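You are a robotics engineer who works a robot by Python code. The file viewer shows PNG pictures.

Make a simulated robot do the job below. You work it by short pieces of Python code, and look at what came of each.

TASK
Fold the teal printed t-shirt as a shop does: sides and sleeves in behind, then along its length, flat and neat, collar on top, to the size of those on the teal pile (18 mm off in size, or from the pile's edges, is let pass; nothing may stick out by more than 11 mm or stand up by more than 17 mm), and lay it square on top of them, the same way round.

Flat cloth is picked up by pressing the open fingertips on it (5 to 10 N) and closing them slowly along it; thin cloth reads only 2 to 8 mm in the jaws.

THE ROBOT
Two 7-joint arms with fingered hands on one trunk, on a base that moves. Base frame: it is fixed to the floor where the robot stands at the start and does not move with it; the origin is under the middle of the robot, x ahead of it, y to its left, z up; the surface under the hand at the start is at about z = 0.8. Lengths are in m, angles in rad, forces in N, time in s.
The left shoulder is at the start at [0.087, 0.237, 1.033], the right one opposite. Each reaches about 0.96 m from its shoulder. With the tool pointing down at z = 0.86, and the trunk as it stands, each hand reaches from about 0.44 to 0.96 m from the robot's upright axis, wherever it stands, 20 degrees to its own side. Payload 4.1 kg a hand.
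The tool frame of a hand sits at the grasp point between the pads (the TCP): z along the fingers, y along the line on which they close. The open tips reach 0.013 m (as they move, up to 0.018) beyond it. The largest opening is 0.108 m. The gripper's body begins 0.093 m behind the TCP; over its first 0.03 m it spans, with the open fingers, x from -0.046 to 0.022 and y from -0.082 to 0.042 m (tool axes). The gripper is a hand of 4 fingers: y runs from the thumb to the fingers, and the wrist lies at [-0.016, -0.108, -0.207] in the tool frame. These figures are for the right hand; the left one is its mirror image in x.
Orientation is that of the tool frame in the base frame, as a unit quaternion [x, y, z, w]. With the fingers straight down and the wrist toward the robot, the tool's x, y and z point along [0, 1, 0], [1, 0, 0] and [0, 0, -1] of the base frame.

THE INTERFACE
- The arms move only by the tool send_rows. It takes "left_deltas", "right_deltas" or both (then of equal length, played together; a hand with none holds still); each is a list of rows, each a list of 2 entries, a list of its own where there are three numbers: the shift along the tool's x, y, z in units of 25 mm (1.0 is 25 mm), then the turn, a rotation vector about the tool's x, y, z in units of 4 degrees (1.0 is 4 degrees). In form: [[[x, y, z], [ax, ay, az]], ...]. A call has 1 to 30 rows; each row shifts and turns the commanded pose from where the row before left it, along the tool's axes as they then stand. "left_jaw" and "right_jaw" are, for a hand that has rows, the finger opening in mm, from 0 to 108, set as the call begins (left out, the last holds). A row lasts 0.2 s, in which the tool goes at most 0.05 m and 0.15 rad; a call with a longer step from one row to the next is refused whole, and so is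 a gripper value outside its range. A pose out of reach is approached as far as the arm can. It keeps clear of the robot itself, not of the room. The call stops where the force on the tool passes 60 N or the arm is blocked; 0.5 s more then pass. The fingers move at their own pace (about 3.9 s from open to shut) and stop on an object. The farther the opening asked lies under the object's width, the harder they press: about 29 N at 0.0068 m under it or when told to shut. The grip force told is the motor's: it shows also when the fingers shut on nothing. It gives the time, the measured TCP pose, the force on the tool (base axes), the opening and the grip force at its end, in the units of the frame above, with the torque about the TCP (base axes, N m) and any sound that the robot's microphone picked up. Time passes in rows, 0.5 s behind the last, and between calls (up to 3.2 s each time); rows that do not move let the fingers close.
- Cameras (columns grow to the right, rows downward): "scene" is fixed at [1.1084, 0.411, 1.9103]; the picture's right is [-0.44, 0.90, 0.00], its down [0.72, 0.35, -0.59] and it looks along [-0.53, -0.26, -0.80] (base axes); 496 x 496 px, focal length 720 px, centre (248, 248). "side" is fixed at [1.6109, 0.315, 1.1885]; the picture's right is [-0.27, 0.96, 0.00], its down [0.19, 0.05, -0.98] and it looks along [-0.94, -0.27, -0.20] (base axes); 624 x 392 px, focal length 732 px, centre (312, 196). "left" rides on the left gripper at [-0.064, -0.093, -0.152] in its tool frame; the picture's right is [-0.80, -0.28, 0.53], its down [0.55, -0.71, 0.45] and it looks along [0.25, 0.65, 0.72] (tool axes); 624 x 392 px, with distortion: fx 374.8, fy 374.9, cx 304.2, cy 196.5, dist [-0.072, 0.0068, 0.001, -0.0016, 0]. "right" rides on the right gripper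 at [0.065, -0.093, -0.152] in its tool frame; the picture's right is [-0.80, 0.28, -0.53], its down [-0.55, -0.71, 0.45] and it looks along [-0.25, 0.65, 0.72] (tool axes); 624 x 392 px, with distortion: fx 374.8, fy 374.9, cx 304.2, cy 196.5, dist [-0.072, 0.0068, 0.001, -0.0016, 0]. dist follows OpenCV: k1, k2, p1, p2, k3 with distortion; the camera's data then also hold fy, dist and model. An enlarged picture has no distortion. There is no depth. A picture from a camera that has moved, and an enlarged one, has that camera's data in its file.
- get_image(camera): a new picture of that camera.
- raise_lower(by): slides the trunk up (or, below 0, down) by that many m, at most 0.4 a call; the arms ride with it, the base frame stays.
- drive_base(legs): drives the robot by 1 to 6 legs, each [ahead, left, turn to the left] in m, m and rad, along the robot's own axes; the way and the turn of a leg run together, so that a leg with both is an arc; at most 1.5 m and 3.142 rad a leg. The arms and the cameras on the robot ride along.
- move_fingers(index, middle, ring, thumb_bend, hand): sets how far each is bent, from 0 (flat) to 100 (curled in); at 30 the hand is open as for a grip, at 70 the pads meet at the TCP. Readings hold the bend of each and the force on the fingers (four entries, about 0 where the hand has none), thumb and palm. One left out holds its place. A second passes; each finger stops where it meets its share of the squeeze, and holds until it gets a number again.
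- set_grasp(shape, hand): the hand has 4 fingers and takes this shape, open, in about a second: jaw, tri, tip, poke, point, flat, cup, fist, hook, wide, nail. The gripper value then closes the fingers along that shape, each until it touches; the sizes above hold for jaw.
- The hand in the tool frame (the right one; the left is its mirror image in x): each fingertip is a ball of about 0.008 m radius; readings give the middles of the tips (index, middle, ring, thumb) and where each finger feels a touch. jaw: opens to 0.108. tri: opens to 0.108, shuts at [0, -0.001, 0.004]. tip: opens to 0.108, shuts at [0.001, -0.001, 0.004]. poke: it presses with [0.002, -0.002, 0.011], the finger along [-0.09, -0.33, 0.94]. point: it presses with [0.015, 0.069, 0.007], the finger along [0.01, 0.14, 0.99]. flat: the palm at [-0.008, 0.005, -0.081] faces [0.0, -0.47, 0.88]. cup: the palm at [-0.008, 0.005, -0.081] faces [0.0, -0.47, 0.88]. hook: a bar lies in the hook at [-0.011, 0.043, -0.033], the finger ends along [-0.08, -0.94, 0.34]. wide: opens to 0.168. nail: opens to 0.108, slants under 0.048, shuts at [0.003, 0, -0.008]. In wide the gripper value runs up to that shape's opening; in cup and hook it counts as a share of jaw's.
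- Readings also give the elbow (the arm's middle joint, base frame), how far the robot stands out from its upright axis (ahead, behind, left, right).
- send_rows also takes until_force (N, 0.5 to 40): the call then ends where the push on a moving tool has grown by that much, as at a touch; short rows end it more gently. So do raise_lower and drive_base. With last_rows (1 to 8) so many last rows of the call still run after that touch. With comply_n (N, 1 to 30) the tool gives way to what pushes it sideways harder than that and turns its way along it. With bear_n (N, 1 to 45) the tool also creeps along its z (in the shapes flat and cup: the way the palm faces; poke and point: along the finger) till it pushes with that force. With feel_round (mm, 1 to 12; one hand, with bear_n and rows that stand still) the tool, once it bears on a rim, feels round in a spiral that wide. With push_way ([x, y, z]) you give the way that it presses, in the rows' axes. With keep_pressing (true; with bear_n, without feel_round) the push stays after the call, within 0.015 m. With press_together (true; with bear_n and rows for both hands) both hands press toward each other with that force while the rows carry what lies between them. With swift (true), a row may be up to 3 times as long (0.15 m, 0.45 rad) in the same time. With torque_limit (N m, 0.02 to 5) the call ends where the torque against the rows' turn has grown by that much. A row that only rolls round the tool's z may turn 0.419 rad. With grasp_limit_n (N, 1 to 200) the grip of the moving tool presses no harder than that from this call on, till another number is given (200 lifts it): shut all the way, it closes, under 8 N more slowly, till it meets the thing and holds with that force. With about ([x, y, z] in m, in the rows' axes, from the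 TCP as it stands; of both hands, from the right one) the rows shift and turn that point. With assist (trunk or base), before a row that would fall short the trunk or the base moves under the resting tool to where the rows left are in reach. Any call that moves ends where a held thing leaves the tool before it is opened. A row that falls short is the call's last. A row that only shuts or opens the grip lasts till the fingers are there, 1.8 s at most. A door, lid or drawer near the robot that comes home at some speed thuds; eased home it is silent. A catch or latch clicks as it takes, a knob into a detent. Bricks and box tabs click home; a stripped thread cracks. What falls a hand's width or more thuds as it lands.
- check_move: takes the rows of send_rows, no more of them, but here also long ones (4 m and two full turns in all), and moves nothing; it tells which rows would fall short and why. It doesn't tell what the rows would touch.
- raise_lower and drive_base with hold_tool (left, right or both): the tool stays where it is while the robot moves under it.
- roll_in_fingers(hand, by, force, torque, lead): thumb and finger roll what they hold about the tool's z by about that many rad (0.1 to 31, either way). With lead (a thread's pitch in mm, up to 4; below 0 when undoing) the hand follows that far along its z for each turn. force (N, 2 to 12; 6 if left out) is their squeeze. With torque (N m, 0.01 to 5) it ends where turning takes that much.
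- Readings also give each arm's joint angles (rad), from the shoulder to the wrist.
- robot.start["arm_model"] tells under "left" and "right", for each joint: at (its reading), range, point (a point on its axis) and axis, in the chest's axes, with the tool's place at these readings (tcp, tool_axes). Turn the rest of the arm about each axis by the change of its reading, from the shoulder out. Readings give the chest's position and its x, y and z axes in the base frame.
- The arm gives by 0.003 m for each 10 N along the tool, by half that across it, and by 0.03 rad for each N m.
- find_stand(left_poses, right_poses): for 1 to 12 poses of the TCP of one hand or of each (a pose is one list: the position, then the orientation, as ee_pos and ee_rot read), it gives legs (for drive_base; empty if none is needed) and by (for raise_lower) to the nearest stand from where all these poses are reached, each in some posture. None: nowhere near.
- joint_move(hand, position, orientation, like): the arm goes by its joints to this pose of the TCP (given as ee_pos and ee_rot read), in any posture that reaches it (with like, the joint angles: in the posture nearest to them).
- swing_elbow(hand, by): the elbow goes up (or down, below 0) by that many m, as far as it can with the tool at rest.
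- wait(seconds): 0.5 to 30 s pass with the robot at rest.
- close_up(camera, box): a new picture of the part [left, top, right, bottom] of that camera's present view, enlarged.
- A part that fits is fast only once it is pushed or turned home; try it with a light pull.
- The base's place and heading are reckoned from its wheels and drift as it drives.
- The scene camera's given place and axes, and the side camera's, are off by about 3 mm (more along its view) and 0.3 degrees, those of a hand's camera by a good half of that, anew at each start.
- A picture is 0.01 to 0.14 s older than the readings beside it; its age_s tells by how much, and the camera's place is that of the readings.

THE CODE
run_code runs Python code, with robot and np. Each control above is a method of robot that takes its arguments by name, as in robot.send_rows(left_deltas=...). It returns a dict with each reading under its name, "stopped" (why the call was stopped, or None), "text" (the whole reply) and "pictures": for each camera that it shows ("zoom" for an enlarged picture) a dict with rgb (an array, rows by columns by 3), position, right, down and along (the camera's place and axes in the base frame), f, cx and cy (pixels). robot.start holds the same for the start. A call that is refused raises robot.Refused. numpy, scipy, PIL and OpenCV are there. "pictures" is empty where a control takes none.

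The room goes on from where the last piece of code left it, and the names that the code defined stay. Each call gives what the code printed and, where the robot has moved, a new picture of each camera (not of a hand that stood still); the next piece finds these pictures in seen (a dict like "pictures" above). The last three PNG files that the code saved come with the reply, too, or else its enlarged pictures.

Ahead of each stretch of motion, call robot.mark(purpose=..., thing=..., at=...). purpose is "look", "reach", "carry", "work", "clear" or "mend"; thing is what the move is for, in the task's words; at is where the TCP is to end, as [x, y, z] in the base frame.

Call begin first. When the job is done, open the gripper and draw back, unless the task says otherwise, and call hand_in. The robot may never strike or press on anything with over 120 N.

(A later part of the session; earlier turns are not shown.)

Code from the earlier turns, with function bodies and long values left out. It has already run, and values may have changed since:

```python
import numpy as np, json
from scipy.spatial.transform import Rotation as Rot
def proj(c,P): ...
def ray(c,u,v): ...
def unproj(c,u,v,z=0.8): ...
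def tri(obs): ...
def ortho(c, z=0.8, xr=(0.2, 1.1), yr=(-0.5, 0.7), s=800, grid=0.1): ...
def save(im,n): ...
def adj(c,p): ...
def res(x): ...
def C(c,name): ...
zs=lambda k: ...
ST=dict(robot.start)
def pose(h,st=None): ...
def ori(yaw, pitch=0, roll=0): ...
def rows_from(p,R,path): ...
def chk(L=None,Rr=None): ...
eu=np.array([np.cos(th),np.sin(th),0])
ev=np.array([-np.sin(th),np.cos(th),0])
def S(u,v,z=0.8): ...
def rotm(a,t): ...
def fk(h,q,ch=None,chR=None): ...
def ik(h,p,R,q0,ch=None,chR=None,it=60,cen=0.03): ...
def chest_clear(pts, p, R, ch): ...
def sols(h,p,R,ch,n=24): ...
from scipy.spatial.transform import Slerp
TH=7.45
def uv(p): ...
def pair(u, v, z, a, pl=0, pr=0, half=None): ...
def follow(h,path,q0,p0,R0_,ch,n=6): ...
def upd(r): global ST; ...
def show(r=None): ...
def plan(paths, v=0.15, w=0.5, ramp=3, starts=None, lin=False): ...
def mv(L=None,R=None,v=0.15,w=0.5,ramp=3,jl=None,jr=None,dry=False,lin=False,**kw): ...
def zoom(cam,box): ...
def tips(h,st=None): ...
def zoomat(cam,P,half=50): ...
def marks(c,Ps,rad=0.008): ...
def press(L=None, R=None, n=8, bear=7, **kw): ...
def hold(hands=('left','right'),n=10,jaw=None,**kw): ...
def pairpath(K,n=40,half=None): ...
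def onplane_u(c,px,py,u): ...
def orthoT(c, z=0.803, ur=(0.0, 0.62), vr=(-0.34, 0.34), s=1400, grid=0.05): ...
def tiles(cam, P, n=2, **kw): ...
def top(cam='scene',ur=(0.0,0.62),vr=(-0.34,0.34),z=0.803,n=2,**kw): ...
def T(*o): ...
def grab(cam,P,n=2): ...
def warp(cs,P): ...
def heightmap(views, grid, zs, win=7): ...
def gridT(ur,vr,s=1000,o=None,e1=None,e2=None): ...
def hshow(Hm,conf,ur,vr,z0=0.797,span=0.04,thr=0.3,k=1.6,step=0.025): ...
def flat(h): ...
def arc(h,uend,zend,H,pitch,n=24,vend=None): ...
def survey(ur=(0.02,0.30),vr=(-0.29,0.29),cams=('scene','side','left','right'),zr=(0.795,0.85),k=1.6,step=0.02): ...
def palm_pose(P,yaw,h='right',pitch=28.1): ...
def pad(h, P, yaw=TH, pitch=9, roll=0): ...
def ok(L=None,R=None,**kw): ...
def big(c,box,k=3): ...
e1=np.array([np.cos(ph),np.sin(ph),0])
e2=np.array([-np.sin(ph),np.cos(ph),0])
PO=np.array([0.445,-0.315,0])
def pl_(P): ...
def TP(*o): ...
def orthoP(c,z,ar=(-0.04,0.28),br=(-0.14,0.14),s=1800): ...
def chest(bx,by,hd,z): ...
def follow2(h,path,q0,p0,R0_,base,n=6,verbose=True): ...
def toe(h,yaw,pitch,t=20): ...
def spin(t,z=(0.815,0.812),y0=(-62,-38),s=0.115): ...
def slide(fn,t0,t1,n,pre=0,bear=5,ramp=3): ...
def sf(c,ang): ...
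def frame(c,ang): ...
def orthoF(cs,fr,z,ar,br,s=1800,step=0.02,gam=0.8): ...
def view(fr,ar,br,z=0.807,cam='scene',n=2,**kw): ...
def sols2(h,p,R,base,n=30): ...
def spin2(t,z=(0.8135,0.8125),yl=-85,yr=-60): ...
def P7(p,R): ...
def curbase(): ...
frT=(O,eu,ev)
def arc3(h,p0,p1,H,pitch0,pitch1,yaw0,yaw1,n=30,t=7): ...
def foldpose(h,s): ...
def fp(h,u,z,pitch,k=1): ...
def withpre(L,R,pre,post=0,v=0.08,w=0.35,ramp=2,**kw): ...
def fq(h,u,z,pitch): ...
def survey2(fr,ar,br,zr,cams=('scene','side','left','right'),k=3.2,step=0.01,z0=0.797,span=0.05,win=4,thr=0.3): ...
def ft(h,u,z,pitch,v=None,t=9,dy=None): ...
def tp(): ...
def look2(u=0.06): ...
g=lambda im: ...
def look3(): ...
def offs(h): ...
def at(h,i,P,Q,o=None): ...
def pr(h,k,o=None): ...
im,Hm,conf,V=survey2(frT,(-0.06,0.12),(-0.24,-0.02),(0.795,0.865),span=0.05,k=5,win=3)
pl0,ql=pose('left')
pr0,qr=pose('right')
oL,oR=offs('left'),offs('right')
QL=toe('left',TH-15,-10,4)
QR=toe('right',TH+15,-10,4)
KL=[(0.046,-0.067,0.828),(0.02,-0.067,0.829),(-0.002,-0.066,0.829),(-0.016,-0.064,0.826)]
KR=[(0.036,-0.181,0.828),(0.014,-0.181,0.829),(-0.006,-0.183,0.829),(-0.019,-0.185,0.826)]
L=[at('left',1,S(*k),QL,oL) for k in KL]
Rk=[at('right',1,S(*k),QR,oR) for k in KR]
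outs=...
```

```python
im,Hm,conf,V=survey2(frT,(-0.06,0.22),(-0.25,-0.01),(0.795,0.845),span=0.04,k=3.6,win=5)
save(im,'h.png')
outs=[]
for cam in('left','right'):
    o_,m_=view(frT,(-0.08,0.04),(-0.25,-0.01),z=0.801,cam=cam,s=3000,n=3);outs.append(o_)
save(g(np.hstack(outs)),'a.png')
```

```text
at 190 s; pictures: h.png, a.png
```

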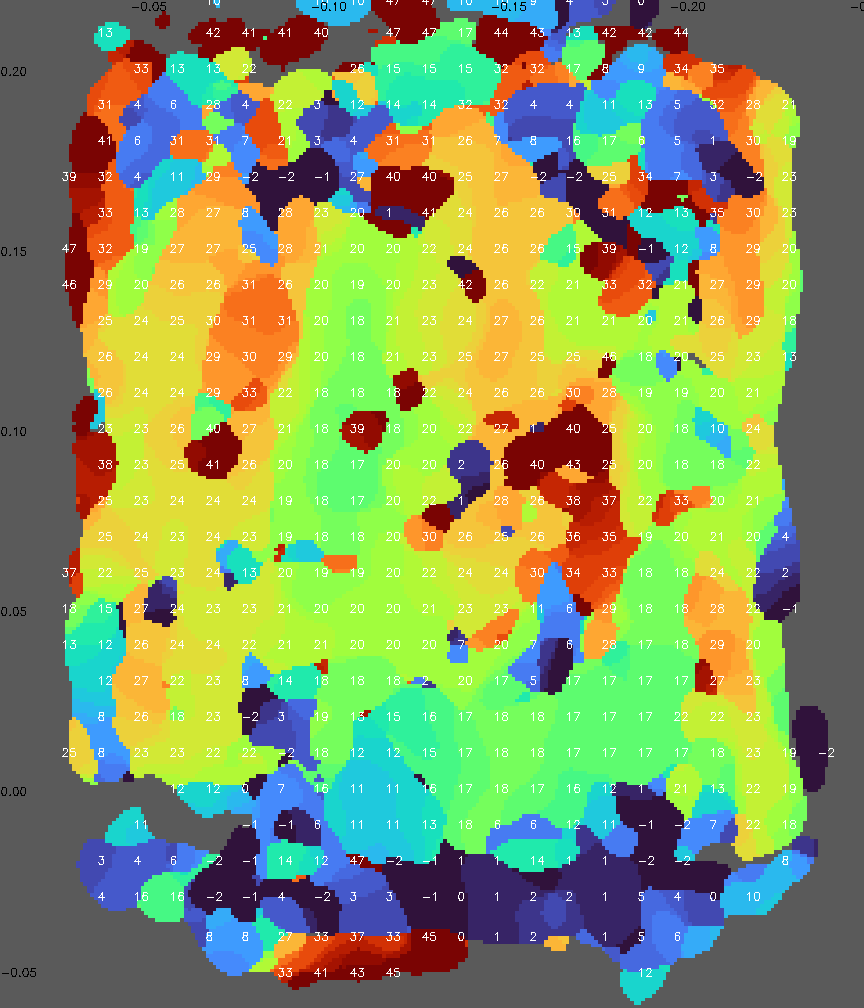

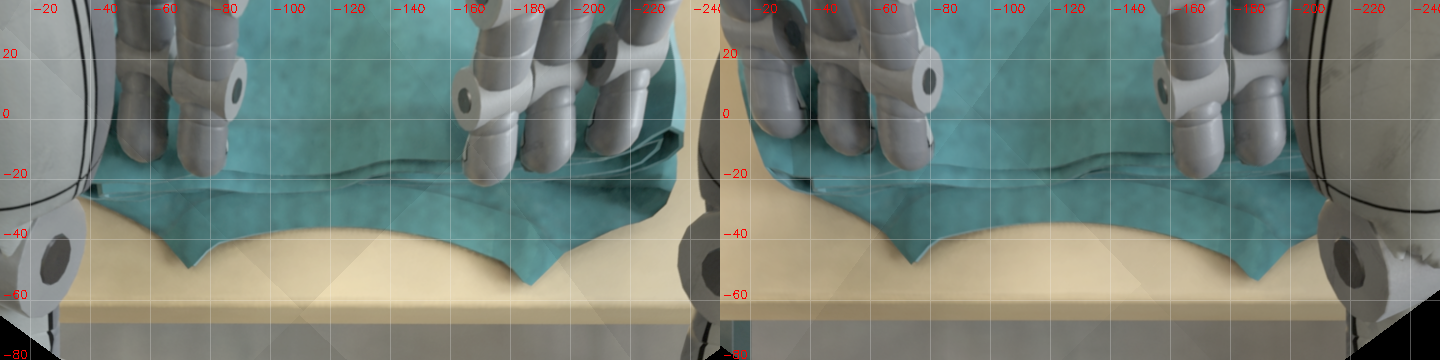

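```python
robot.mark(purpose='reach',thing='teal t-shirt, to pat its fold and ridges flat',at=S(0.07,-0.2,0.87).round(3).tolist())
A=lambda z:([pad('left',S(0.189,-0.056,z),TH-10)],[pad('right',S(0.187,-0.204,z),TH+10)])
pl0,ql=pose('left');pr0,qr=pose('right')
La,Ra=A(0.875)
L=[(pl0+[0,0,0.025],ql)]+La;Rk=[(pr0+[0,0,0.025],qr)]+Ra
print(uv(La[0][0]),La[0][0])
if ok(L,Rk,v=0.15):
    mv(L,Rk,v=0.15)
    for h in('left','right'): upd(robot.set_grasp(shape='flat',hand=h))
    tp();print(offs('left'),offs('right'))
```

```text
[ 0.0789 -0.0482  0.8362] [0.4198 0.1093 0.8362]
9 rows; every row is in reach
stopped: None t 192.4 chest [-0.1559, -0.0532, 1.1749]
left uvz [ 0.0791 -0.0481  0.8362] xy [0.42   0.1094] F [0.1, 0.6, 0.3] open 0.0828 grip 0.1 ff [0.1, 0.0, 0.1, 0.1, 0.0, 0.1] q [0.663, 0.663, -1.037, 2.122, 0.178, -1.424, 1.175]
right uvz [ 0.0771 -0.2121  0.8362] xy [ 0.4392 -0.0535] F [-0.4, 1.8, -0.4] open 0.083 grip 0.0 ff [0.1, 0.1, 0.0, 0.0, 0.0, 0.1] q [1.049, 0.836, -1.517, 2.147, 0.241, -1.286, 1.63]
left err mm [ 0.2  0.1 -0. ] deg 0.45
right err mm [ 0.2 -0.2 -0. ] deg 0.3
left [[0.175, -0.078, 0.877], [0.188, -0.057, 0.874], [0.183, -0.032, 0.878], [0.124, -0.071, 0.874]] None
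right [[0.169, -0.182, 0.876], [0.186, -0.205, 0.873], [0.179, -0.228, 0.873], [0.117, -0.191, 0.867]] None
[[-0.0122  0.1046 -0.025 ]
 [ 0.0109  0.1135 -0.0208]
 [ 0.035   0.1048 -0.026 ]
 [-0.0145  0.0538 -0.0297]] [[ 0.013   0.1011 -0.0246]
 [-0.0123  0.113  -0.0194]
 [-0.0339  0.102  -0.0216]
 [ 0.0135  0.0475 -0.0234]]
at 194 s; pictures: scene, right, left, side
```

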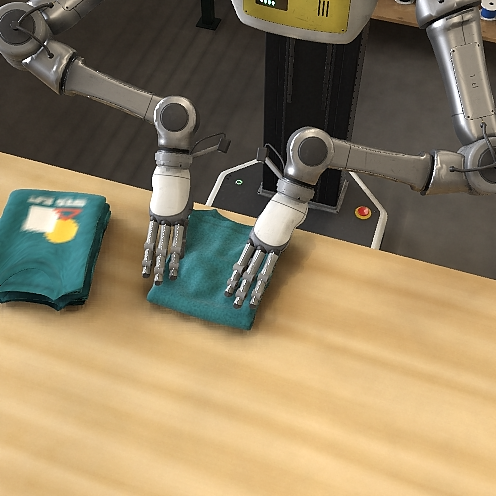

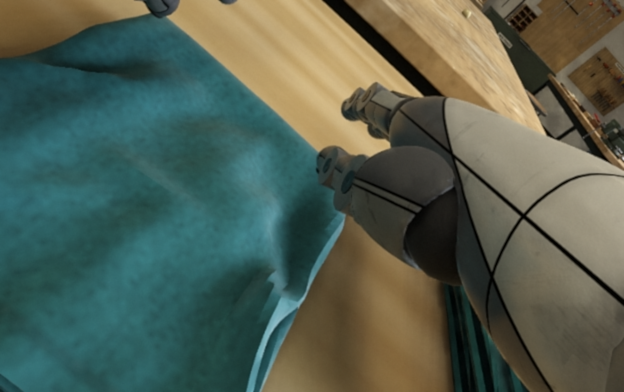

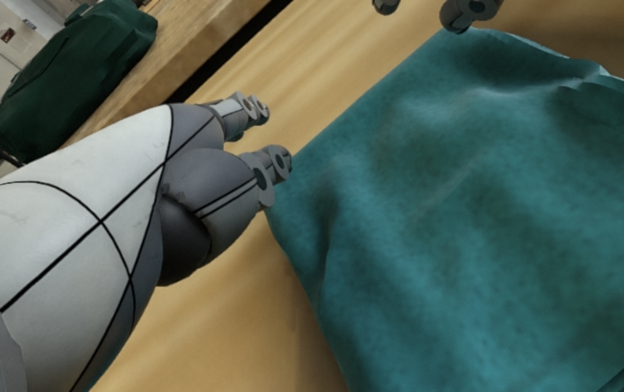

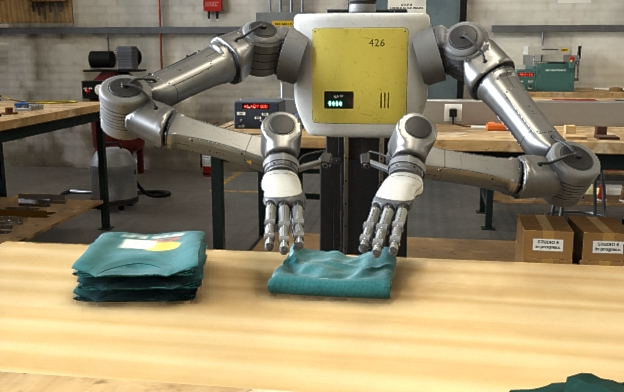

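```python
def patpath(st,z0,zb,zt,start,last_up=True):
    # st: list of (h->(P(z)->pose)); returns per-hand list of row poses
    out={h:[] for h in start};cur=dict(start)
    for n,s in enumerate(st):
        d=max(max(np.linalg.norm(s[h](zt)[0]-cur[h][0])/0.028,(cur[h][1].inv()*s[h](zt)[1]).magnitude()/0.11) for h in cur);k=max(1,int(np.ceil(d)))
        for h in cur:
            a=cur[h];b=s[h](zt);sl=Slerp([0,1],Rot.concatenate([a[1],b[1]]))
            for i in range(1,k+1):
                t=i/k;out[h].append((a[0]+(b[0]-a[0])*t+[0,0,0.005*np.sin(np.pi*t)],sl(t)))
            zz=zb[n] if np.ndim(zb) else zb
            out[h]+=[s[h](zt*0.4+zz*0.6),s[h](zz),s[h](zz)]
            if last_up or n<len(st)-1: out[h]+=[s[h](zt*0.55+zz*0.45),s[h](zt)]
            cur[h]=out[h][-1]
    return out
def PS(ul,vl,ur,vr,y,roll=0):
    return {'left':lambda z:pad('left',S(ul,vl,z),TH-y,roll=-roll),'right':lambda z:pad('right',S(ur,vr,z),TH+y,roll=roll)}
def runpath(pp,go=True,**kw):
    rows={h+'_deltas':rows_from(*pose(h),pp[h]) for h in pp};n=len(next(iter(pp.values())))
    c=robot.check_move(**rows)['text'];print(n,c[:600])
    if go and 'every row is in reach' in c:
        r=upd(robot.send_rows(**rows,**kw));show(r)
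        for h in pp: print(h,'err',np.round((pose(h)[0]-pp[h][-1][0])*1000,1))
        return r
st=[PS(0.192,-0.060,0.190,-0.200,10),PS(0.193,-0.099,0.191,-0.163,26),PS(0.135,-0.072,0.122,-0.178,20)]
pp=patpath(st,0,[0.821,0.821,0.8225],0.853,{h:pose(h) for h in('left','right')})
robot.mark(purpose='work',thing='teal t-shirt: pat fold and ridges flat',at=pp['right'][-1][0].round(3).tolist())
r=runpath(pp)
save(g(zoomat('side',S(0.1,-0.13,0.82),45)['rgb']),'b.png')
```

```text
22 every row is in reach
left fingertips at the last pose, as now bent (base frame): [[0.462, 0.072, 0.857], [0.478, 0.092, 0.854], [0.473, 0.118, 0.857], [0.413, 0.081, 0.853]]
right fingertips at the last pose, as now bent (base frame): [[0.458, 0.003, 0.858], [0.48, -0.014, 0.854], [0.482, -0.039, 0.857], [0.413, -0.02, 0.852]]
stopped: None t 199.2 chest [-0.1563, -0.0532, 1.1752]
left uvz [ 0.027  -0.0456  0.8148] xy [0.368  0.1051] F [-0.3, -1.3, -2.6] open 0.0 grip 0.0 ff [0.0, 0.0, 0.1, 0.1, 0.0, 0.1] q [0.576, 0.75, -1.093, 2.232, 0.141, -1.297, 1.11]
right uvz [ 0.0148 -0.2045  0.8149] xy [ 0.3765 -0.0541] F [-0.8, 0.4, -1.8] open 0.1037 grip 0.1 ff [0.0, 0.0, 0.1, 0.0, 0.0, 0.0] q [0.969, 0.873, -1.583, 2.255, 0.093, -1.225, 1.583]
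left err [-0.9 -0.5  0.6]
right err [-0.2  0.3  0.7]
at 199 s; pictures: scene, right, left, side, b.png
```

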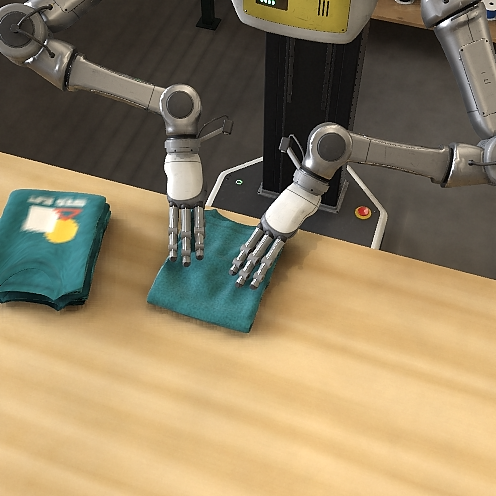

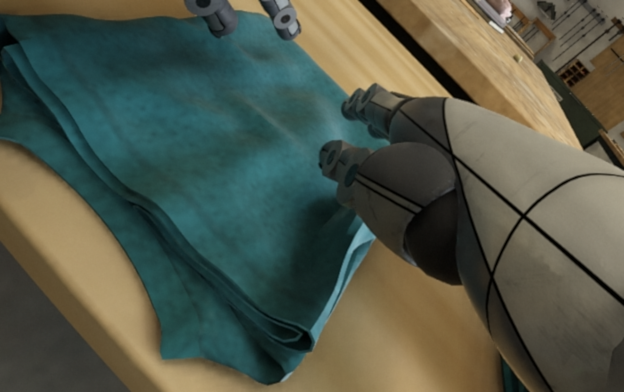

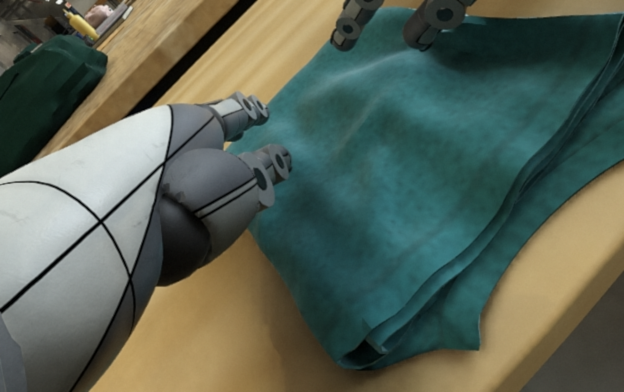

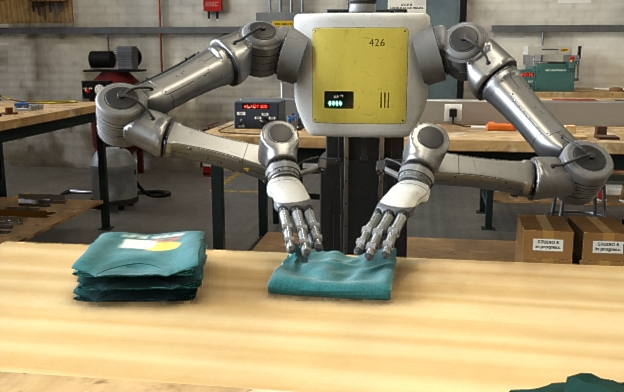

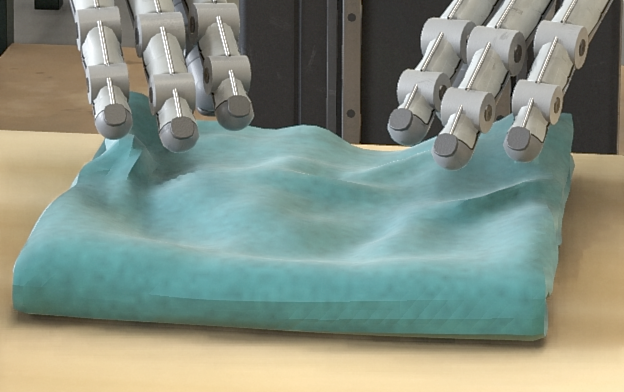

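```python
outs=[]
for cam,z in(('scene',0.808),('left',0.802),('right',0.802)):
    o_,m_=view(frT,(-0.08,0.23),(-0.26,0.0),z=z,cam=cam,s=2000);outs.append(o_)
save(g(np.hstack(outs)),'a.png')
im,Hm,conf,V=survey2(frT,(-0.06,0.22),(-0.25,-0.01),(0.795,0.845),span=0.04,k=3.6,win=5)
save(im,'h.png')
```

```text
at 199 s; pictures: a.png, h.png
```

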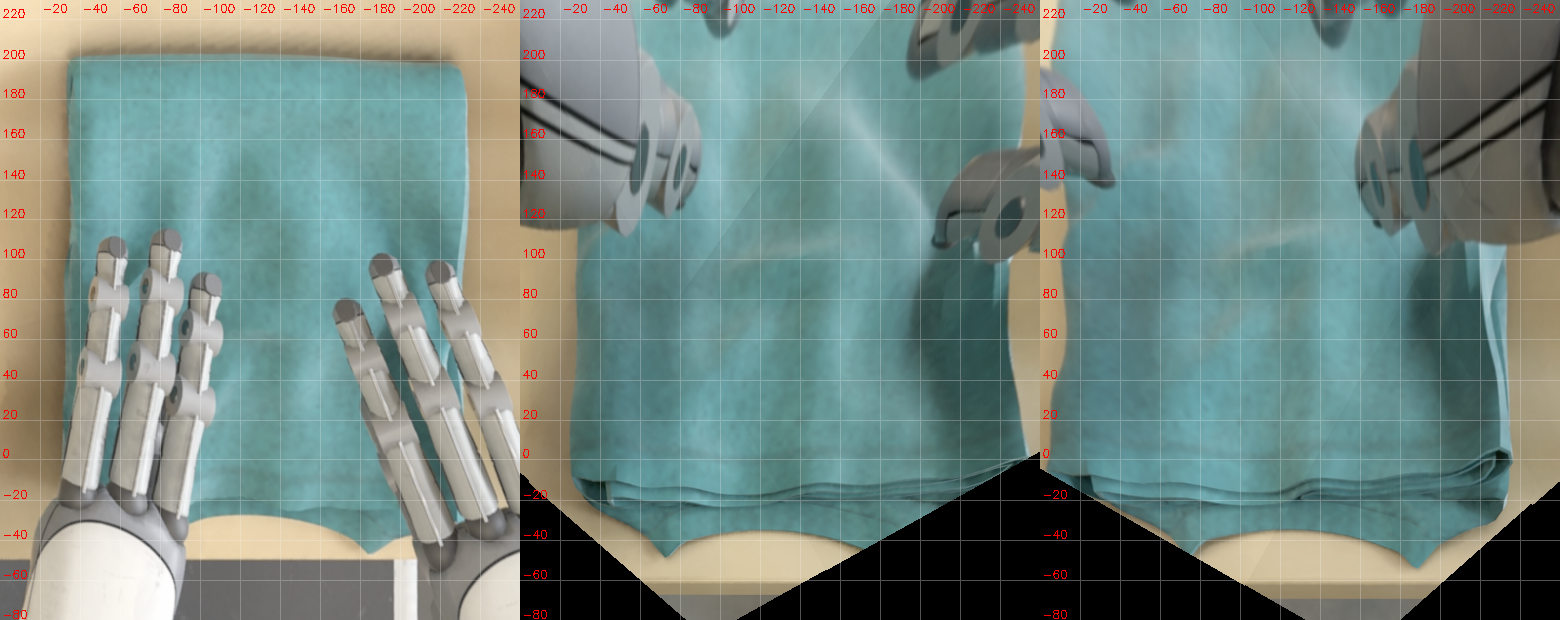

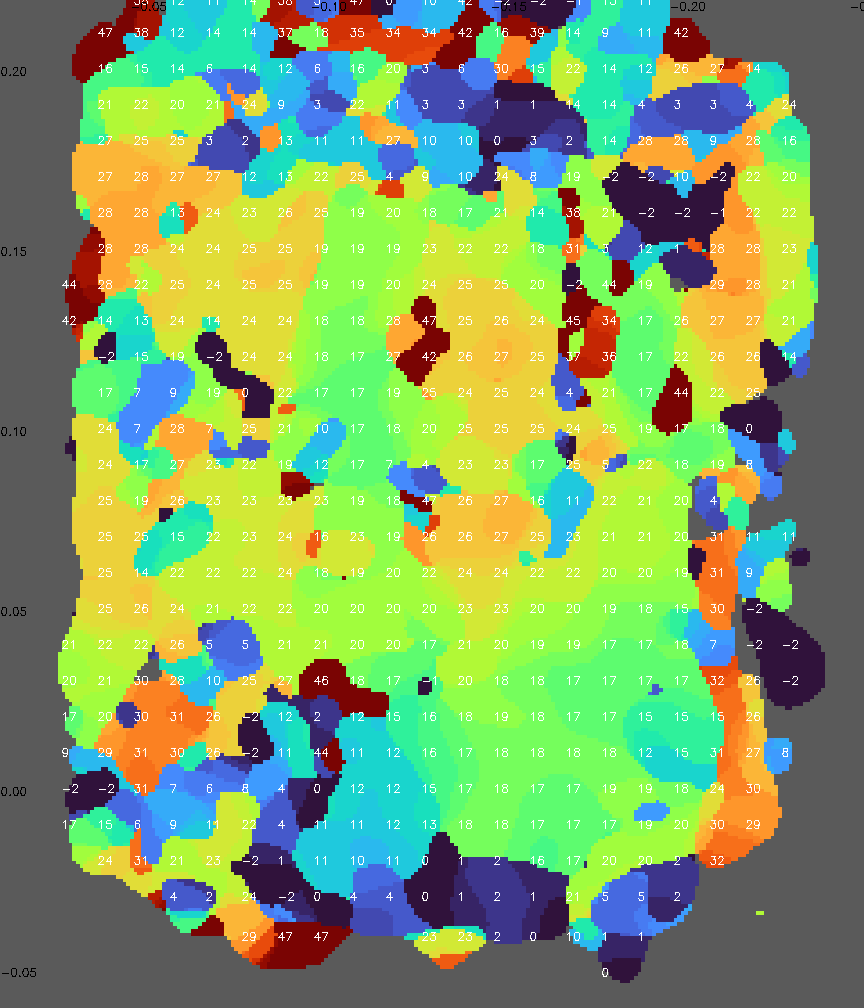

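```python
VC=-0.130
def cl(h,u,z,pitch,t=18,w=0.068,dy=0):
    s=1 if h=='left' else -1
    return S(u,VC+s*w,z),toe(h,TH-s*dy,pitch,t)
for pit in(60,70,80):
    K=[(-0.16,0.86,30),(-0.19,0.80,pit),(-0.08,0.80,pit),(-0.06,0.95,35),(-0.0,1.1,0)]
    print(pit);ok([cl('left',*k) for k in K],[cl('right',*k) for k in K],v=0.15)
print({k:ST[k] for k in ST if 'left' not in k and 'right' not in k and k not in('pictures','text')})
print(ST['trunk travel left (down, up)'])
```

```text
60
31 rows; left hand would fall short: row 4, 5, 6, 7, 12, 13, 14, 15, 16 (row 4: joint 4 at its end (1 is at the shoulder); short by 0.019 m and 0.052 rad; another posture of the arm reaches the last pose; with assist the robot looks for a place from which the rows are in reach)
right hand would fall short: row 4, 5, 6, 7, 13, 14, 15, 16 (row 4: joint 4 at its end (1 is at the shoulder); short by 0.01 m and 0.017 rad; another posture of the arm reaches the last pose; with assist the robot looks for a place from which the rows are in reach)
left fingertips at the last pose, as now bent (base frame): [[0.446, 0.095, 1.129], [0.454, 0.117, 1.117], [0.441, 0.14, 1.115], [0.397, 0.088, 1.133]]
right fingertips at the last pose, as now bent (base frame): [[0.464, -0.031, 1.129], [0.478, -0.051, 1.116], [0.472, -0.076, 1.114], [0.414, -0.038, 1.132]]

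70
33 rows; left hand would fall short: row 4, 5, 6, 7, 8, 14, 15, 16, 17 (row 4: joint 4 at its end (1 is at the shoulder); short by 0.018 m and 0.052 rad; another posture of the arm reaches the last pose; with assist the robot looks for a place from which the rows are in reach)
right hand would fall short: row 4, 5, 6, 7, 8, 14, 15, 16, 17 (row 4: joint 4 at its end (1 is at the shoulder); short by 0.009 m and 0.017 rad; another posture of the arm reaches the last pose; with assist the robot looks for a place from which the rows are in reach)
left fingertips at the last pose, as now bent (base frame): [[0.446, 0.095, 1.129], [0.454, 0.117, 1.117], [0.441, 0.14, 1.115], [0.396, 0.088, 1.133]]
right fingertips at the last pose, as now bent (base frame): [[0.464, -0.031, 1.129], [0.477, -0.051, 1.116], [0.472, -0.076, 1.114], [0.414, -0.038, 1.133]]

80
37 rows; left hand would fall short: row 4, 5, 6, 7, 8, 9, 15, 16, 17, 18, 19 (row 4: joint 4 at its end (1 is at the shoulder); short by 0.011 m and 0.017 rad; another posture of the arm reaches the last pose; with assist the robot looks for a place from which the rows are in reach)
right hand would fall short: row 4, 5, 6, 7, 8, 9, 15, 16, 17, 18, 19 (row 4: joint 4 at its end (1 is at the shoulder); short by 0.007 m and 0.017 rad; another posture of the arm reaches the last pose; with assist the robot looks for a place from which the rows are in reach)
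left fingertips at the last pose, as now bent (base frame): [[0.446, 0.095, 1.129], [0.454, 0.117, 1.118], [0.441, 0.14, 1.115], [0.396, 0.088, 1.133]]
right fingertips at the last pose, as now bent (base frame): [[0.464, -0.031, 1.13], [0.477, -0.051, 1.116], [0.472, -0.076, 1.114], [0.414, -0.038, 1.133]]

{'stopped': None, 'clock': 199.2, 'robot x, y, heading': [-0.1612, -0.048, 0.132], 'stands out': [0.66, 0.29, 0.53, 0.54], 'chest position': [-0.1563, -0.0532, 1.1752], 'chest axes': [[0.9914, 0.1305, -0.0035], [-0.1305, 0.9914, 0.0], [0.0035, 0.0005, 1.0]], 'arm_model': {'left': {'at': [0.8608, 1.49191, -0.09425, 2.08794, 1.49924, -1.71775, 0.76306], 'range': [[-1.15192, 2.96706], [-0.40143, 2.56563], [-2.56563, 2.56563], [0.03491, 2.51327], [-2.86234, 2.86234], [-2.00713, 2.00713], [-3.00197, 3.00197]], 'point': [[0.0659, 0.1644, 0.0008], [0.0823, 0.2357, 0.0082], [0.1145, 0.3459, 0.0135], [0.2121, 0.5952, 0.0468], [0.2817, 0.5456, 0.1164], [0.4254, 0.4395, 0.2672], [0.4587, 0.4396, 0.2235]], 'axis': [[0.0012, -0.955, -0.2967], [0.6489, -0.225, 0.7268], [-0.2803, -0.9588, -0.0466], [0.6431, -0.1516, -0.7506], [-0.4809, 0.6829, -0.5499], [-0.5484, -0.7236, -0.4191], [-0.6063, -0.0011, 0.7952]], 'slides': [False, False, False, False, False, False, False], 'tcp': [0.5348, 0.4235, 0.0608], 'tool_axes': [[-0.0017, 1.0, 0.0001], [1.0, 0.0017, 0.0057], [0.0057, 0.0001, -1.0]]}, 'right': {'at': [1.74882, 0.83968, -0.93026, 1.32034, -1.88094, 1.65736, -2.34084], 'range': [[-1.15192, 2.96706], [-0.40143, 2.56563], [-2.56563, 2.56563], [0.03491, 2.51327], [-2.86234, 2.86234], [-2.00713, 2.00713], [-3.00197, 3.00197]], 'point': [[0.0659, -0.1669, 0.0004], [0.0872, -0.233, 0.0248], [0.184, -0.2843, 0.0593], [0.4194, -0.377, 0.1532], [0.4954, -0.3218, 0.2109], [0.5698, -0.116, 0.2929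], [0.6033, -0.1159, 0.2492]], 'axis': [[-0.0012, -0.9557, 0.2943], [0.1809, -0.2897, -0.9399], [0.8431, -0.4464, 0.2999], [-0.4477, -0.2737, 0.8513], [0.4975, 0.7148, 0.4915], [-0.5709, 0.6964, -0.4349], [0.6076, 0.0021, -0.7942]], 'slides': [False, False, False, False, False, False, False], 'tcp': [0.6796, -0.0993, 0.0868], 'tool_axes': [[-0.001, 1.0, 0.0019], [1.0, 0.001, 0.0073], [0.0073, 0.0019, -1.0]]}}}
[-0.683, 0.257]
at 199 s; pictures: scene, side
```

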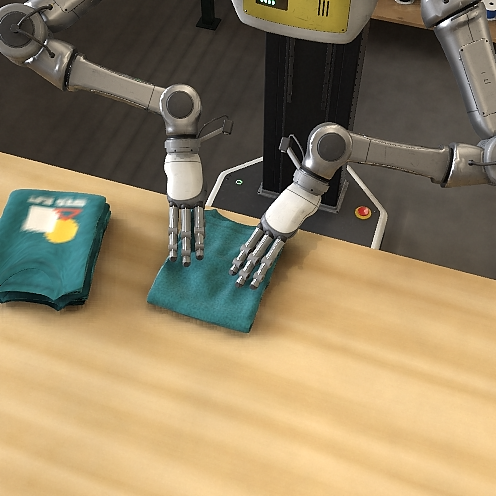

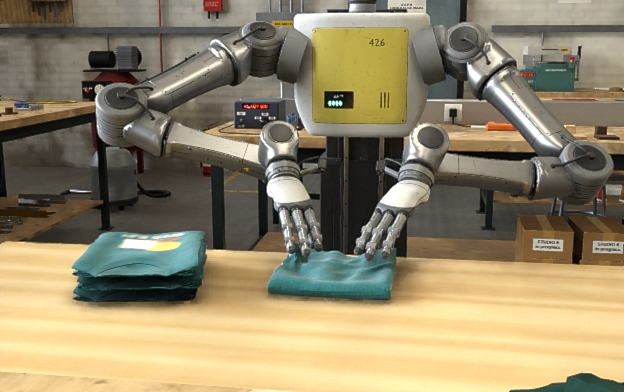

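```python
b0=curbase();print(b0)
def backed(b,d,dz=0,l=0): 
    hd=np.radians(b[2]);return (b[0]-d*np.cos(hd)-l*np.sin(hd),b[1]-d*np.sin(hd)+l*np.cos(hd),b[2],b[3]+dz)
def PP(a,b,z): return PO*[1,1,0]+a*e1+b*e2+[0,0,z]
def lay(h,a,z,pitch,t=12,w=0.068,dy=0,b=0):
    s=1 if h=='left' else -1
    return PP(a,b+s*w,z),toe(h,20-s*dy,pitch,t)
def carry(k,b1,b2):
    c1,R1=chest(*b1);c2,R2=chest(*b2);M=R2@R1.T
    return c2+M@(k[0]-c1),Rot.from_matrix(M)*k[1]
for d,dz in((0.17,0.0),(0.17,-0.1)):
  b1=backed(b0,d,dz)
  for h in('left','right'):
    print(h,d,dz)
    k0=carry(pose(h),b0,b1)
    K=[cl(h,*k) for k in [(-0.17,0.86,30),(-0.19,0.79,70),(-0.08,0.80,70),(-0.04,0.95,35),(0.0,1.09,0)]]
    q,p,R_=follow2(h,K,ST[h+'_joint angles'],*k0,b1)
```

```text
(np.float64(-0.1603), np.float64(-0.0552), np.float64(7.498847580133353), np.float64(1.1752))
left 0.17 0.0
   [ 0.23  0.6  -0.97  2.28 -0.47 -1.14  1.36] err 0.000 mar 0.24 j4 el [-0.21  0.37  0.86] wr [-0.02  0.12  0.97] clr 0.11
   [ 0.07  0.58 -0.98  1.68 -1.91 -0.92  2.42] err 0.000 mar 0.58 j7 el [-0.27  0.36  0.84] wr [-0.07  0.11  0.75] clr 0.20
   [ 0.39  0.6  -1.13  1.48 -1.67 -1.    2.48] err 0.000 mar 0.52 j7 el [-0.15  0.37  0.88] wr [0.04 0.13 0.76] clr 0.20
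   [ 0.59  0.66 -0.91  2.11 -0.22 -1.11  1.41] err 0.000 mar 0.40 j4 el [-0.09  0.39  0.93] wr [0.1  0.13 1.05] clr 0.20
   [ 1.21  0.8  -0.82  1.95  0.98 -1.46  1.36] err 0.000 mar 0.54 j6 el [0.03 0.4  1.14] wr [0.23 0.15 1.28] clr 0.24
right 0.17 0.0
   [ 0.49  0.75 -1.26  2.27 -0.5  -1.26  1.69] err 0.000 mar 0.24 j4 el [-0.01 -0.5   0.92] wr [ 0.01 -0.17  0.97] clr 0.13
   [ 0.21  0.62 -1.19  1.66 -1.75 -1.1   2.35] err 0.000 mar 0.65 j7 el [-0.11 -0.49  0.86] wr [-0.03 -0.18  0.75] clr 0.18
   [ 0.42  0.59 -1.19  1.47 -1.63 -1.04  2.45] err 0.000 mar 0.55 j7 el [-0.03 -0.46  0.88] wr [ 0.08 -0.17  0.76] clr 0.17
   [ 0.6   0.64 -0.93  2.11 -0.23 -1.13  1.42] err 0.000 mar 0.41 j4 el [ 0.03 -0.46  0.93] wr [ 0.13 -0.16  1.05] clr 0.18
   [ 1.21  0.77 -0.82  1.94  0.97 -1.48  1.37] err 0.000 mar 0.53 j6 el [ 0.15 -0.43  1.14] wr [ 0.26 -0.14  1.28] clr 0.22
left 0.17 -0.1
   [ 0.44  0.62 -0.95  2.49 -0.27 -1.45  1.3 ] err 0.000 mar 0.03 j4 el [-0.13  0.38  0.79] wr [-0.02  0.12  0.97] clr 0.10
   [ 0.02  0.58 -0.86  1.97 -1.72 -0.75  2.12] err 0.000 mar 0.54 j4 el [-0.29  0.36  0.74] wr [-0.07  0.11  0.75] clr 0.14
   [ 0.28  0.58 -0.86  1.76 -1.56 -0.74  2.18] err 0.000 mar 0.75 j4 el [-0.19  0.37  0.76] wr [0.04 0.13 0.76] clr 0.19
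   [ 0.7   0.61 -0.74  2.24 -0.   -1.33  1.23] err 0.000 mar 0.27 j4 el [-0.04  0.37  0.85] wr [0.1  0.13 1.05] clr 0.20
   [ 1.4   0.83 -0.77  1.87  1.16 -1.55  1.33] err 0.000 mar 0.46 j6 el [0.05 0.39 1.11] wr [0.23 0.15 1.28] clr 0.23
right 0.17 -0.1
   [ 0.69  0.79 -1.23  2.48 -0.28 -1.5   1.64] err 0.000 mar 0.03 j4 el [ 0.05 -0.49  0.87] wr [ 0.01 -0.17  0.97] clr 0.13
   [ 0.24  0.69 -1.15  1.96 -1.55 -1.04  2.07] err 0.000 mar 0.55 j4 el [-0.1  -0.51  0.77] wr [-0.03 -0.18  0.75] clr 0.15
   [ 0.38  0.63 -1.01  1.76 -1.47 -0.88  2.16] err 0.000 mar 0.75 j4 el [-0.04 -0.48  0.78] wr [ 0.08 -0.17  0.76] clr 0.18
   [ 0.74  0.62 -0.79  2.23 -0.02 -1.34  1.29] err 0.000 mar 0.28 j4 el [ 0.07 -0.44  0.86] wr [ 0.13 -0.16  1.05] clr 0.19
   [ 1.42  0.82 -0.8   1.86  1.15 -1.54  1.36] err 0.000 mar 0.47 j6 el [ 0.16 -0.42  1.11] wr [ 0.26 -0.14  1.28] clr 0.22
at 199 s; pictures: none, as the robot has not moved
```

```python
def standP(a,z,hd=20,b=0):
    p=PP(a,b,0);return (p[0],p[1],hd,z)
qh={'left':[1.21,0.8,-0.82,1.95,0.98,-1.46,1.36],'right':[1.21,0.77,-0.82,1.94,0.97,-1.48,1.37]}
b1=backed(b0,0.17)
for a_,z_ in((-0.50,1.175),(-0.50,1.28),(-0.44,1.28),(-0.56,1.28)):
  b2=standP(a_,z_);print('stand',np.round(b2,3),np.round(uv(np.array([b2[0],b2[1],0])),3))
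  for h in('left','right'):
    k0=carry(cl(h,0.0,1.09,0),b1,b2)
    K=[lay(h,*k) for k in [(0.0,1.06,0),(0.11,0.99,-20),(0.17,0.93,-38),(0.19,0.88,-52),(0.25,0.88,-52)]]
    q,p,R_=follow2(h,K,qh[h],*k0,b2)
```

```text
stand [-0.025 -0.486 20.     1.175] [-0.439 -0.581  0.   ]
   [ 1.38  1.02 -1.15  2.51  1.   -1.55  1.9 ] err 0.033 mar 0.00 j4 el [0.19 0.09 1.22] wr [ 0.32 -0.23  1.26] clr 0.16
   [ 1.45  0.92 -1.31  2.01  1.34 -1.27  1.53] err 0.000 mar 0.51 j4 el [0.22 0.06 1.22] wr [ 0.47 -0.17  1.21] clr 0.27
   [ 1.45  0.69 -1.35  1.44  1.68 -1.33  1.14] err 0.000 mar 0.67 j6 el [0.28 0.01 1.19] wr [ 0.6  -0.12  1.15] clr 0.24
   [ 1.41  0.43 -1.32  0.87  1.82 -1.53  0.83] err 0.000 mar 0.47 j6 el [ 0.33 -0.07  1.15] wr [ 0.66 -0.1   1.09] clr 0.19
   [ 1.42  0.24 -1.1   0.47  1.58 -1.64  0.62] err 0.038 mar 0.37 j6 el [ 0.35 -0.14  1.14] wr [ 0.69 -0.09  1.09] clr 0.15
   [ 1.39  1.02 -1.15  2.51  1.   -1.55  1.91] err 0.032 mar 0.00 j4 el [ 0.51 -0.79  1.22] wr [ 0.4  -0.47  1.26] clr 0.21
   [ 1.45  0.92 -1.31  2.01  1.34 -1.27  1.53] err 0.000 mar 0.51 j4 el [ 0.52 -0.75  1.22] wr [ 0.56 -0.41  1.21] clr 0.24
   [ 1.45  0.69 -1.35  1.44  1.68 -1.33  1.14] err 0.000 mar 0.67 j6 el [ 0.53 -0.67  1.19] wr [ 0.68 -0.36  1.15] clr 0.23
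   [ 1.41  0.42 -1.32  0.87  1.82 -1.53  0.83] err 0.000 mar 0.47 j6 el [ 0.51 -0.58  1.15] wr [ 0.75 -0.34  1.09] clr 0.21
   [ 1.42  0.24 -1.1   0.47  1.58 -1.64  0.63] err 0.038 mar 0.37 j6 el [ 0.49 -0.51  1.14] wr [ 0.78 -0.34  1.09] clr 0.20
stand [-0.025 -0.486 20.     1.28 ] [-0.439 -0.581  0.   ]
   [ 1.11  0.92 -1.26  2.51  0.63 -1.57  1.86] err 0.010 mar 0.00 j4 el [0.18 0.08 1.22] wr [ 0.3  -0.23  1.26] clr 0.15
   [ 1.22  0.84 -1.3   1.96  1.1  -1.24  1.52] err 0.000 mar 0.55 j4 el [0.22 0.06 1.24] wr [ 0.47 -0.17  1.21] clr 0.27
   [ 1.27  0.6  -1.32  1.36  1.52 -1.27  1.1 ] err 0.000 mar 0.74 j6 el [ 0.28 -0.01  1.22] wr [ 0.6  -0.12  1.15] clr 0.23
   [ 1.3   0.19 -1.24  0.44  1.67 -1.48  0.59] err 0.000 mar 0.41 j4 el [ 0.34 -0.15  1.19] wr [ 0.67 -0.1   1.09] clr 0.14
   [ 1.3   0.21 -1.18  0.47  1.58 -1.49  0.6 ] err 0.060 mar 0.44 j4 el [ 0.34 -0.14  1.19] wr [ 0.67 -0.09  1.1 ] clr 0.15
   [ 1.11  0.92 -1.26  2.51  0.63 -1.57  1.87] err 0.009 mar 0.00 j4 el [ 0.5  -0.79  1.22] wr [ 0.39 -0.47  1.26] clr 0.20
   [ 1.22  0.83 -1.3   1.96  1.1  -1.24  1.53] err 0.000 mar 0.55 j4 el [ 0.51 -0.75  1.24] wr [ 0.56 -0.41  1.21] clr 0.24
   [ 1.27  0.6  -1.33  1.35  1.52 -1.27  1.1 ] err 0.000 mar 0.74 j6 el [ 0.52 -0.66  1.22] wr [ 0.68 -0.36  1.15] clr 0.22
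   [ 1.31  0.18 -1.24  0.43  1.67 -1.48  0.58] err 0.000 mar 0.39 j4 el [ 0.47 -0.51  1.19] wr [ 0.75 -0.34  1.09] clr 0.18
   [ 1.3   0.2  -1.18  0.46  1.58 -1.49  0.6 ] err 0.060 mar 0.42 j4 el [ 0.47 -0.52  1.19] wr [ 0.76 -0.34  1.1 ] clr 0.19
stand [ 0.032 -0.465 20.     1.28 ] [-0.381 -0.568  0.   ]
   [ 1.04  0.9  -1.26  2.51  0.57 -1.74  1.94] err 0.126 mar 0.00 j4 el [0.23 0.1  1.19] wr [ 0.35 -0.21  1.24] clr 0.14
   [ 1.16  0.89 -1.29  2.17  1.03 -1.31  1.66] err 0.069 mar 0.35 j4 el [0.25 0.09 1.23] wr [ 0.47 -0.17  1.21] clr 0.26
   [ 1.23  0.71 -1.34  1.65  1.45 -1.25  1.29] err 0.000 mar 0.76 j6 el [0.31 0.05 1.22] wr [ 0.6  -0.12  1.15] clr 0.25
   [ 1.22  0.5  -1.34  1.16  1.68 -1.37  0.98] err 0.000 mar 0.64 j6 el [ 0.35 -0.01  1.19] wr [ 0.66 -0.1   1.09] clr 0.21
   [ 1.3   0.19 -1.24  0.44  1.67 -1.48  0.59] err 0.000 mar 0.41 j4 el [ 0.4  -0.13  1.19] wr [ 0.72 -0.08  1.09] clr 0.14
   [ 1.05  0.89 -1.27  2.51  0.57 -1.74  1.95] err 0.125 mar 0.00 j4 el [ 0.55 -0.77  1.19] wr [ 0.44 -0.45  1.24] clr 0.19
   [ 1.16  0.88 -1.29  2.16  1.03 -1.31  1.66] err 0.068 mar 0.35 j4 el [ 0.56 -0.75  1.23] wr [ 0.56 -0.41  1.21] clr 0.24
   [ 1.23  0.71 -1.34  1.65  1.45 -1.25  1.29] err 0.000 mar 0.76 j6 el [ 0.57 -0.68  1.22] wr [ 0.68 -0.36  1.15] clr 0.23
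   [ 1.22  0.5  -1.34  1.16  1.68 -1.37  0.98] err 0.000 mar 0.64 j6 el [ 0.56 -0.61  1.19] wr [ 0.75 -0.34  1.09] clr 0.21
   [ 1.3   0.18 -1.24  0.43  1.66 -1.48  0.58] err 0.000 mar 0.39 j4 el [ 0.53 -0.49  1.19] wr [ 0.81 -0.32  1.09] clr 0.18
stand [-0.081 -0.507 20.     1.28 ] [-0.498 -0.594  0.   ]
   [ 1.11  0.91 -1.21  2.35  0.68 -1.46  1.74] err 0.000 mar 0.16 j4 el [0.13 0.06 1.22] wr [ 0.3  -0.23  1.26] clr 0.20
   [ 1.24  0.76 -1.28  1.73  1.17 -1.21  1.36] err 0.000 mar 0.78 j4 el [0.19 0.02 1.24] wr [ 0.47 -0.17  1.21] clr 0.26
   [ 1.31  0.43 -1.27  0.94  1.56 -1.31  0.85] err 0.000 mar 0.70 j6 el [ 0.26 -0.09  1.22] wr [ 0.6  -0.12  1.15] clr 0.19
   [ 1.3   0.21 -1.18  0.47  1.58 -1.49  0.6 ] err 0.060 mar 0.43 j4 el [ 0.28 -0.16  1.19] wr [ 0.61 -0.11  1.1 ] clr 0.15
   [ 1.31  0.22 -1.19  0.47  1.58 -1.47  0.6 ] err 0.119 mar 0.43 j4 el [ 0.28 -0.16  1.19] wr [ 0.61 -0.1   1.11] clr 0.15
   [ 1.12  0.9  -1.21  2.35  0.68 -1.46  1.74] err 0.000 mar 0.16 j4 el [ 0.45 -0.81  1.22] wr [ 0.39 -0.47  1.26] clr 0.24
   [ 1.25  0.76 -1.28  1.73  1.17 -1.21  1.37] err 0.000 mar 0.78 j4 el [ 0.46 -0.74  1.24] wr [ 0.56 -0.41  1.21] clr 0.23
   [ 1.31  0.42 -1.27  0.93  1.56 -1.31  0.85] err 0.000 mar 0.70 j6 el [ 0.45 -0.61  1.22] wr [ 0.68 -0.36  1.15] clr 0.21
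   [ 1.3   0.2  -1.18  0.46  1.58 -1.49  0.6 ] err 0.060 mar 0.42 j4 el [ 0.42 -0.54  1.19] wr [ 0.7  -0.37  1.1 ] clr 0.19
   [ 1.31  0.22 -1.19  0.46  1.58 -1.47  0.59] err 0.119 mar 0.42 j4 el [ 0.42 -0.54  1.19] wr [ 0.71 -0.37  1.11] clr 0.19
at 199 s; pictures: none, as the robot has not moved
```

```python
FL=lambda u,v,z:pad('left',S(u,v,z),TH-10,roll=-4)
FR=lambda u,v,z:pad('right',S(u,v,z),TH+10,roll=5)
sl=lambda h,k,t:(pose(h)[0]+(k[0]-pose(h)[0])*t,Slerp([0,1],Rot.concatenate([pose(h)[1],k[1]]))(t))
l0=FL(0.083,-0.061,0.852);r0=FR(0.080,-0.176,0.852)
pl_L=[sl('left',l0,0.3),sl('left',l0,0.7),l0]+[FL(*k) for k in[(0.083,-0.061,0.840),(0.083,-0.061,0.829),(0.083,-0.061,0.8225),(0.083,-0.061,0.8225),(0.083,-0.061,0.836),(0.08,-0.061,0.852),(0.058,-0.061,0.856),(0.036,-0.061,0.852),(0.034,-0.061,0.840),(0.034,-0.061,0.829),(0.034,-0.061,0.823),(0.034,-0.061,0.823)]]
pl_R=[sl('right',r0,0.3),sl('right',r0,0.7),r0]+[FR(*k) for k in[(0.080,-0.182,0.840),(0.080,-0.193,0.829),(0.080,-0.194,0.8215),(0.080,-0.194,0.8215),(0.080,-0.194,0.836),(0.077,-0.192,0.852),(0.055,-0.186,0.856),(0.032,-0.180,0.852),(0.030,-0.186,0.840),(0.030,-0.196,0.829),(0.030,-0.197,0.822),(0.030,-0.197,0.822)]]
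pr('right',pl_R[-1]);pr('left',pl_L[-1])
robot.mark(purpose='work',thing='teal t-shirt: pat side rolls flat at the hem',at=pl_R[-1][0].round(3).tolist())
r=runpath({'left':pl_L,'right':pl_R})
tp()
outs=[]
for cam,z in(('scene',0.808),('left',0.802),('right',0.802)):
    o_,m_=view(frT,(-0.08,0.23),(-0.26,0.0),z=z,cam=cam,s=2000);outs.append(o_)
save(g(np.hstack(outs)),'a.png');save(g(zoomat('side',S(0.1,-0.13,0.82),45)['rgb']),'b.png')
```

```text
right [[0.0153, -0.175, 0.8285], [0.031, -0.1962, 0.8221], [0.0246, -0.2225, 0.823], [-0.0354, -0.1825, 0.8236]]
left [[0.0197, -0.0822, 0.8269], [0.0344, -0.0611, 0.8232], [0.0279, -0.0358, 0.8247], [-0.0309, -0.0759, 0.8238]]
15 every row is in reach
left fingertips at the last pose, as now bent (base frame): [[0.366, 0.068, 0.828], [0.378, 0.09, 0.824], [0.369, 0.115, 0.825], [0.315, 0.068, 0.824]]
right fingertips at the last pose, as now bent (base frame): [[0.373, -0.025, 0.828], [0.391, -0.044, 0.822], [0.389, -0.07, 0.823], [0.325, -0.039, 0.823]]
stopped: None t 202.4 chest [-0.157, -0.0532, 1.1761]
left uvz [-0.0755 -0.0553  0.7849] xy [0.2676 0.0822] F [0.3, -1.6, -2.1] open 0.0 grip 0.0 ff [0.1, 0.0, 0.0, 0.1, 0.0, 0.0] q [0.349, 0.661, -1.206, 2.363, -0.202, -1.491, 1.283]
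right uvz [-0.0806 -0.2019  0.7842] xy [ 0.2816 -0.0638] F [-1.0, 0.0, -0.2] open 0.1037 grip 0.1 ff [0.1, 0.0, 0.0, 0.0, 0.0, 0.0] q [0.782, 0.794, -1.676, 2.381, -0.15, -1.504, 1.785]
left err [ 1.   0.7 -0.2]
right err [ 0.2 -0.3 -0.2]
left [[0.021, -0.081, 0.827], [0.035, -0.06, 0.823], [0.029, -0.035, 0.825], [-0.03, -0.075, 0.824]] None
right [[0.015, -0.175, 0.828], [0.031, -0.196, 0.822], [0.025, -0.222, 0.823], [-0.035, -0.183, 0.823]] None
at 202 s; pictures: scene, right, left, side, a.png, b.png
```

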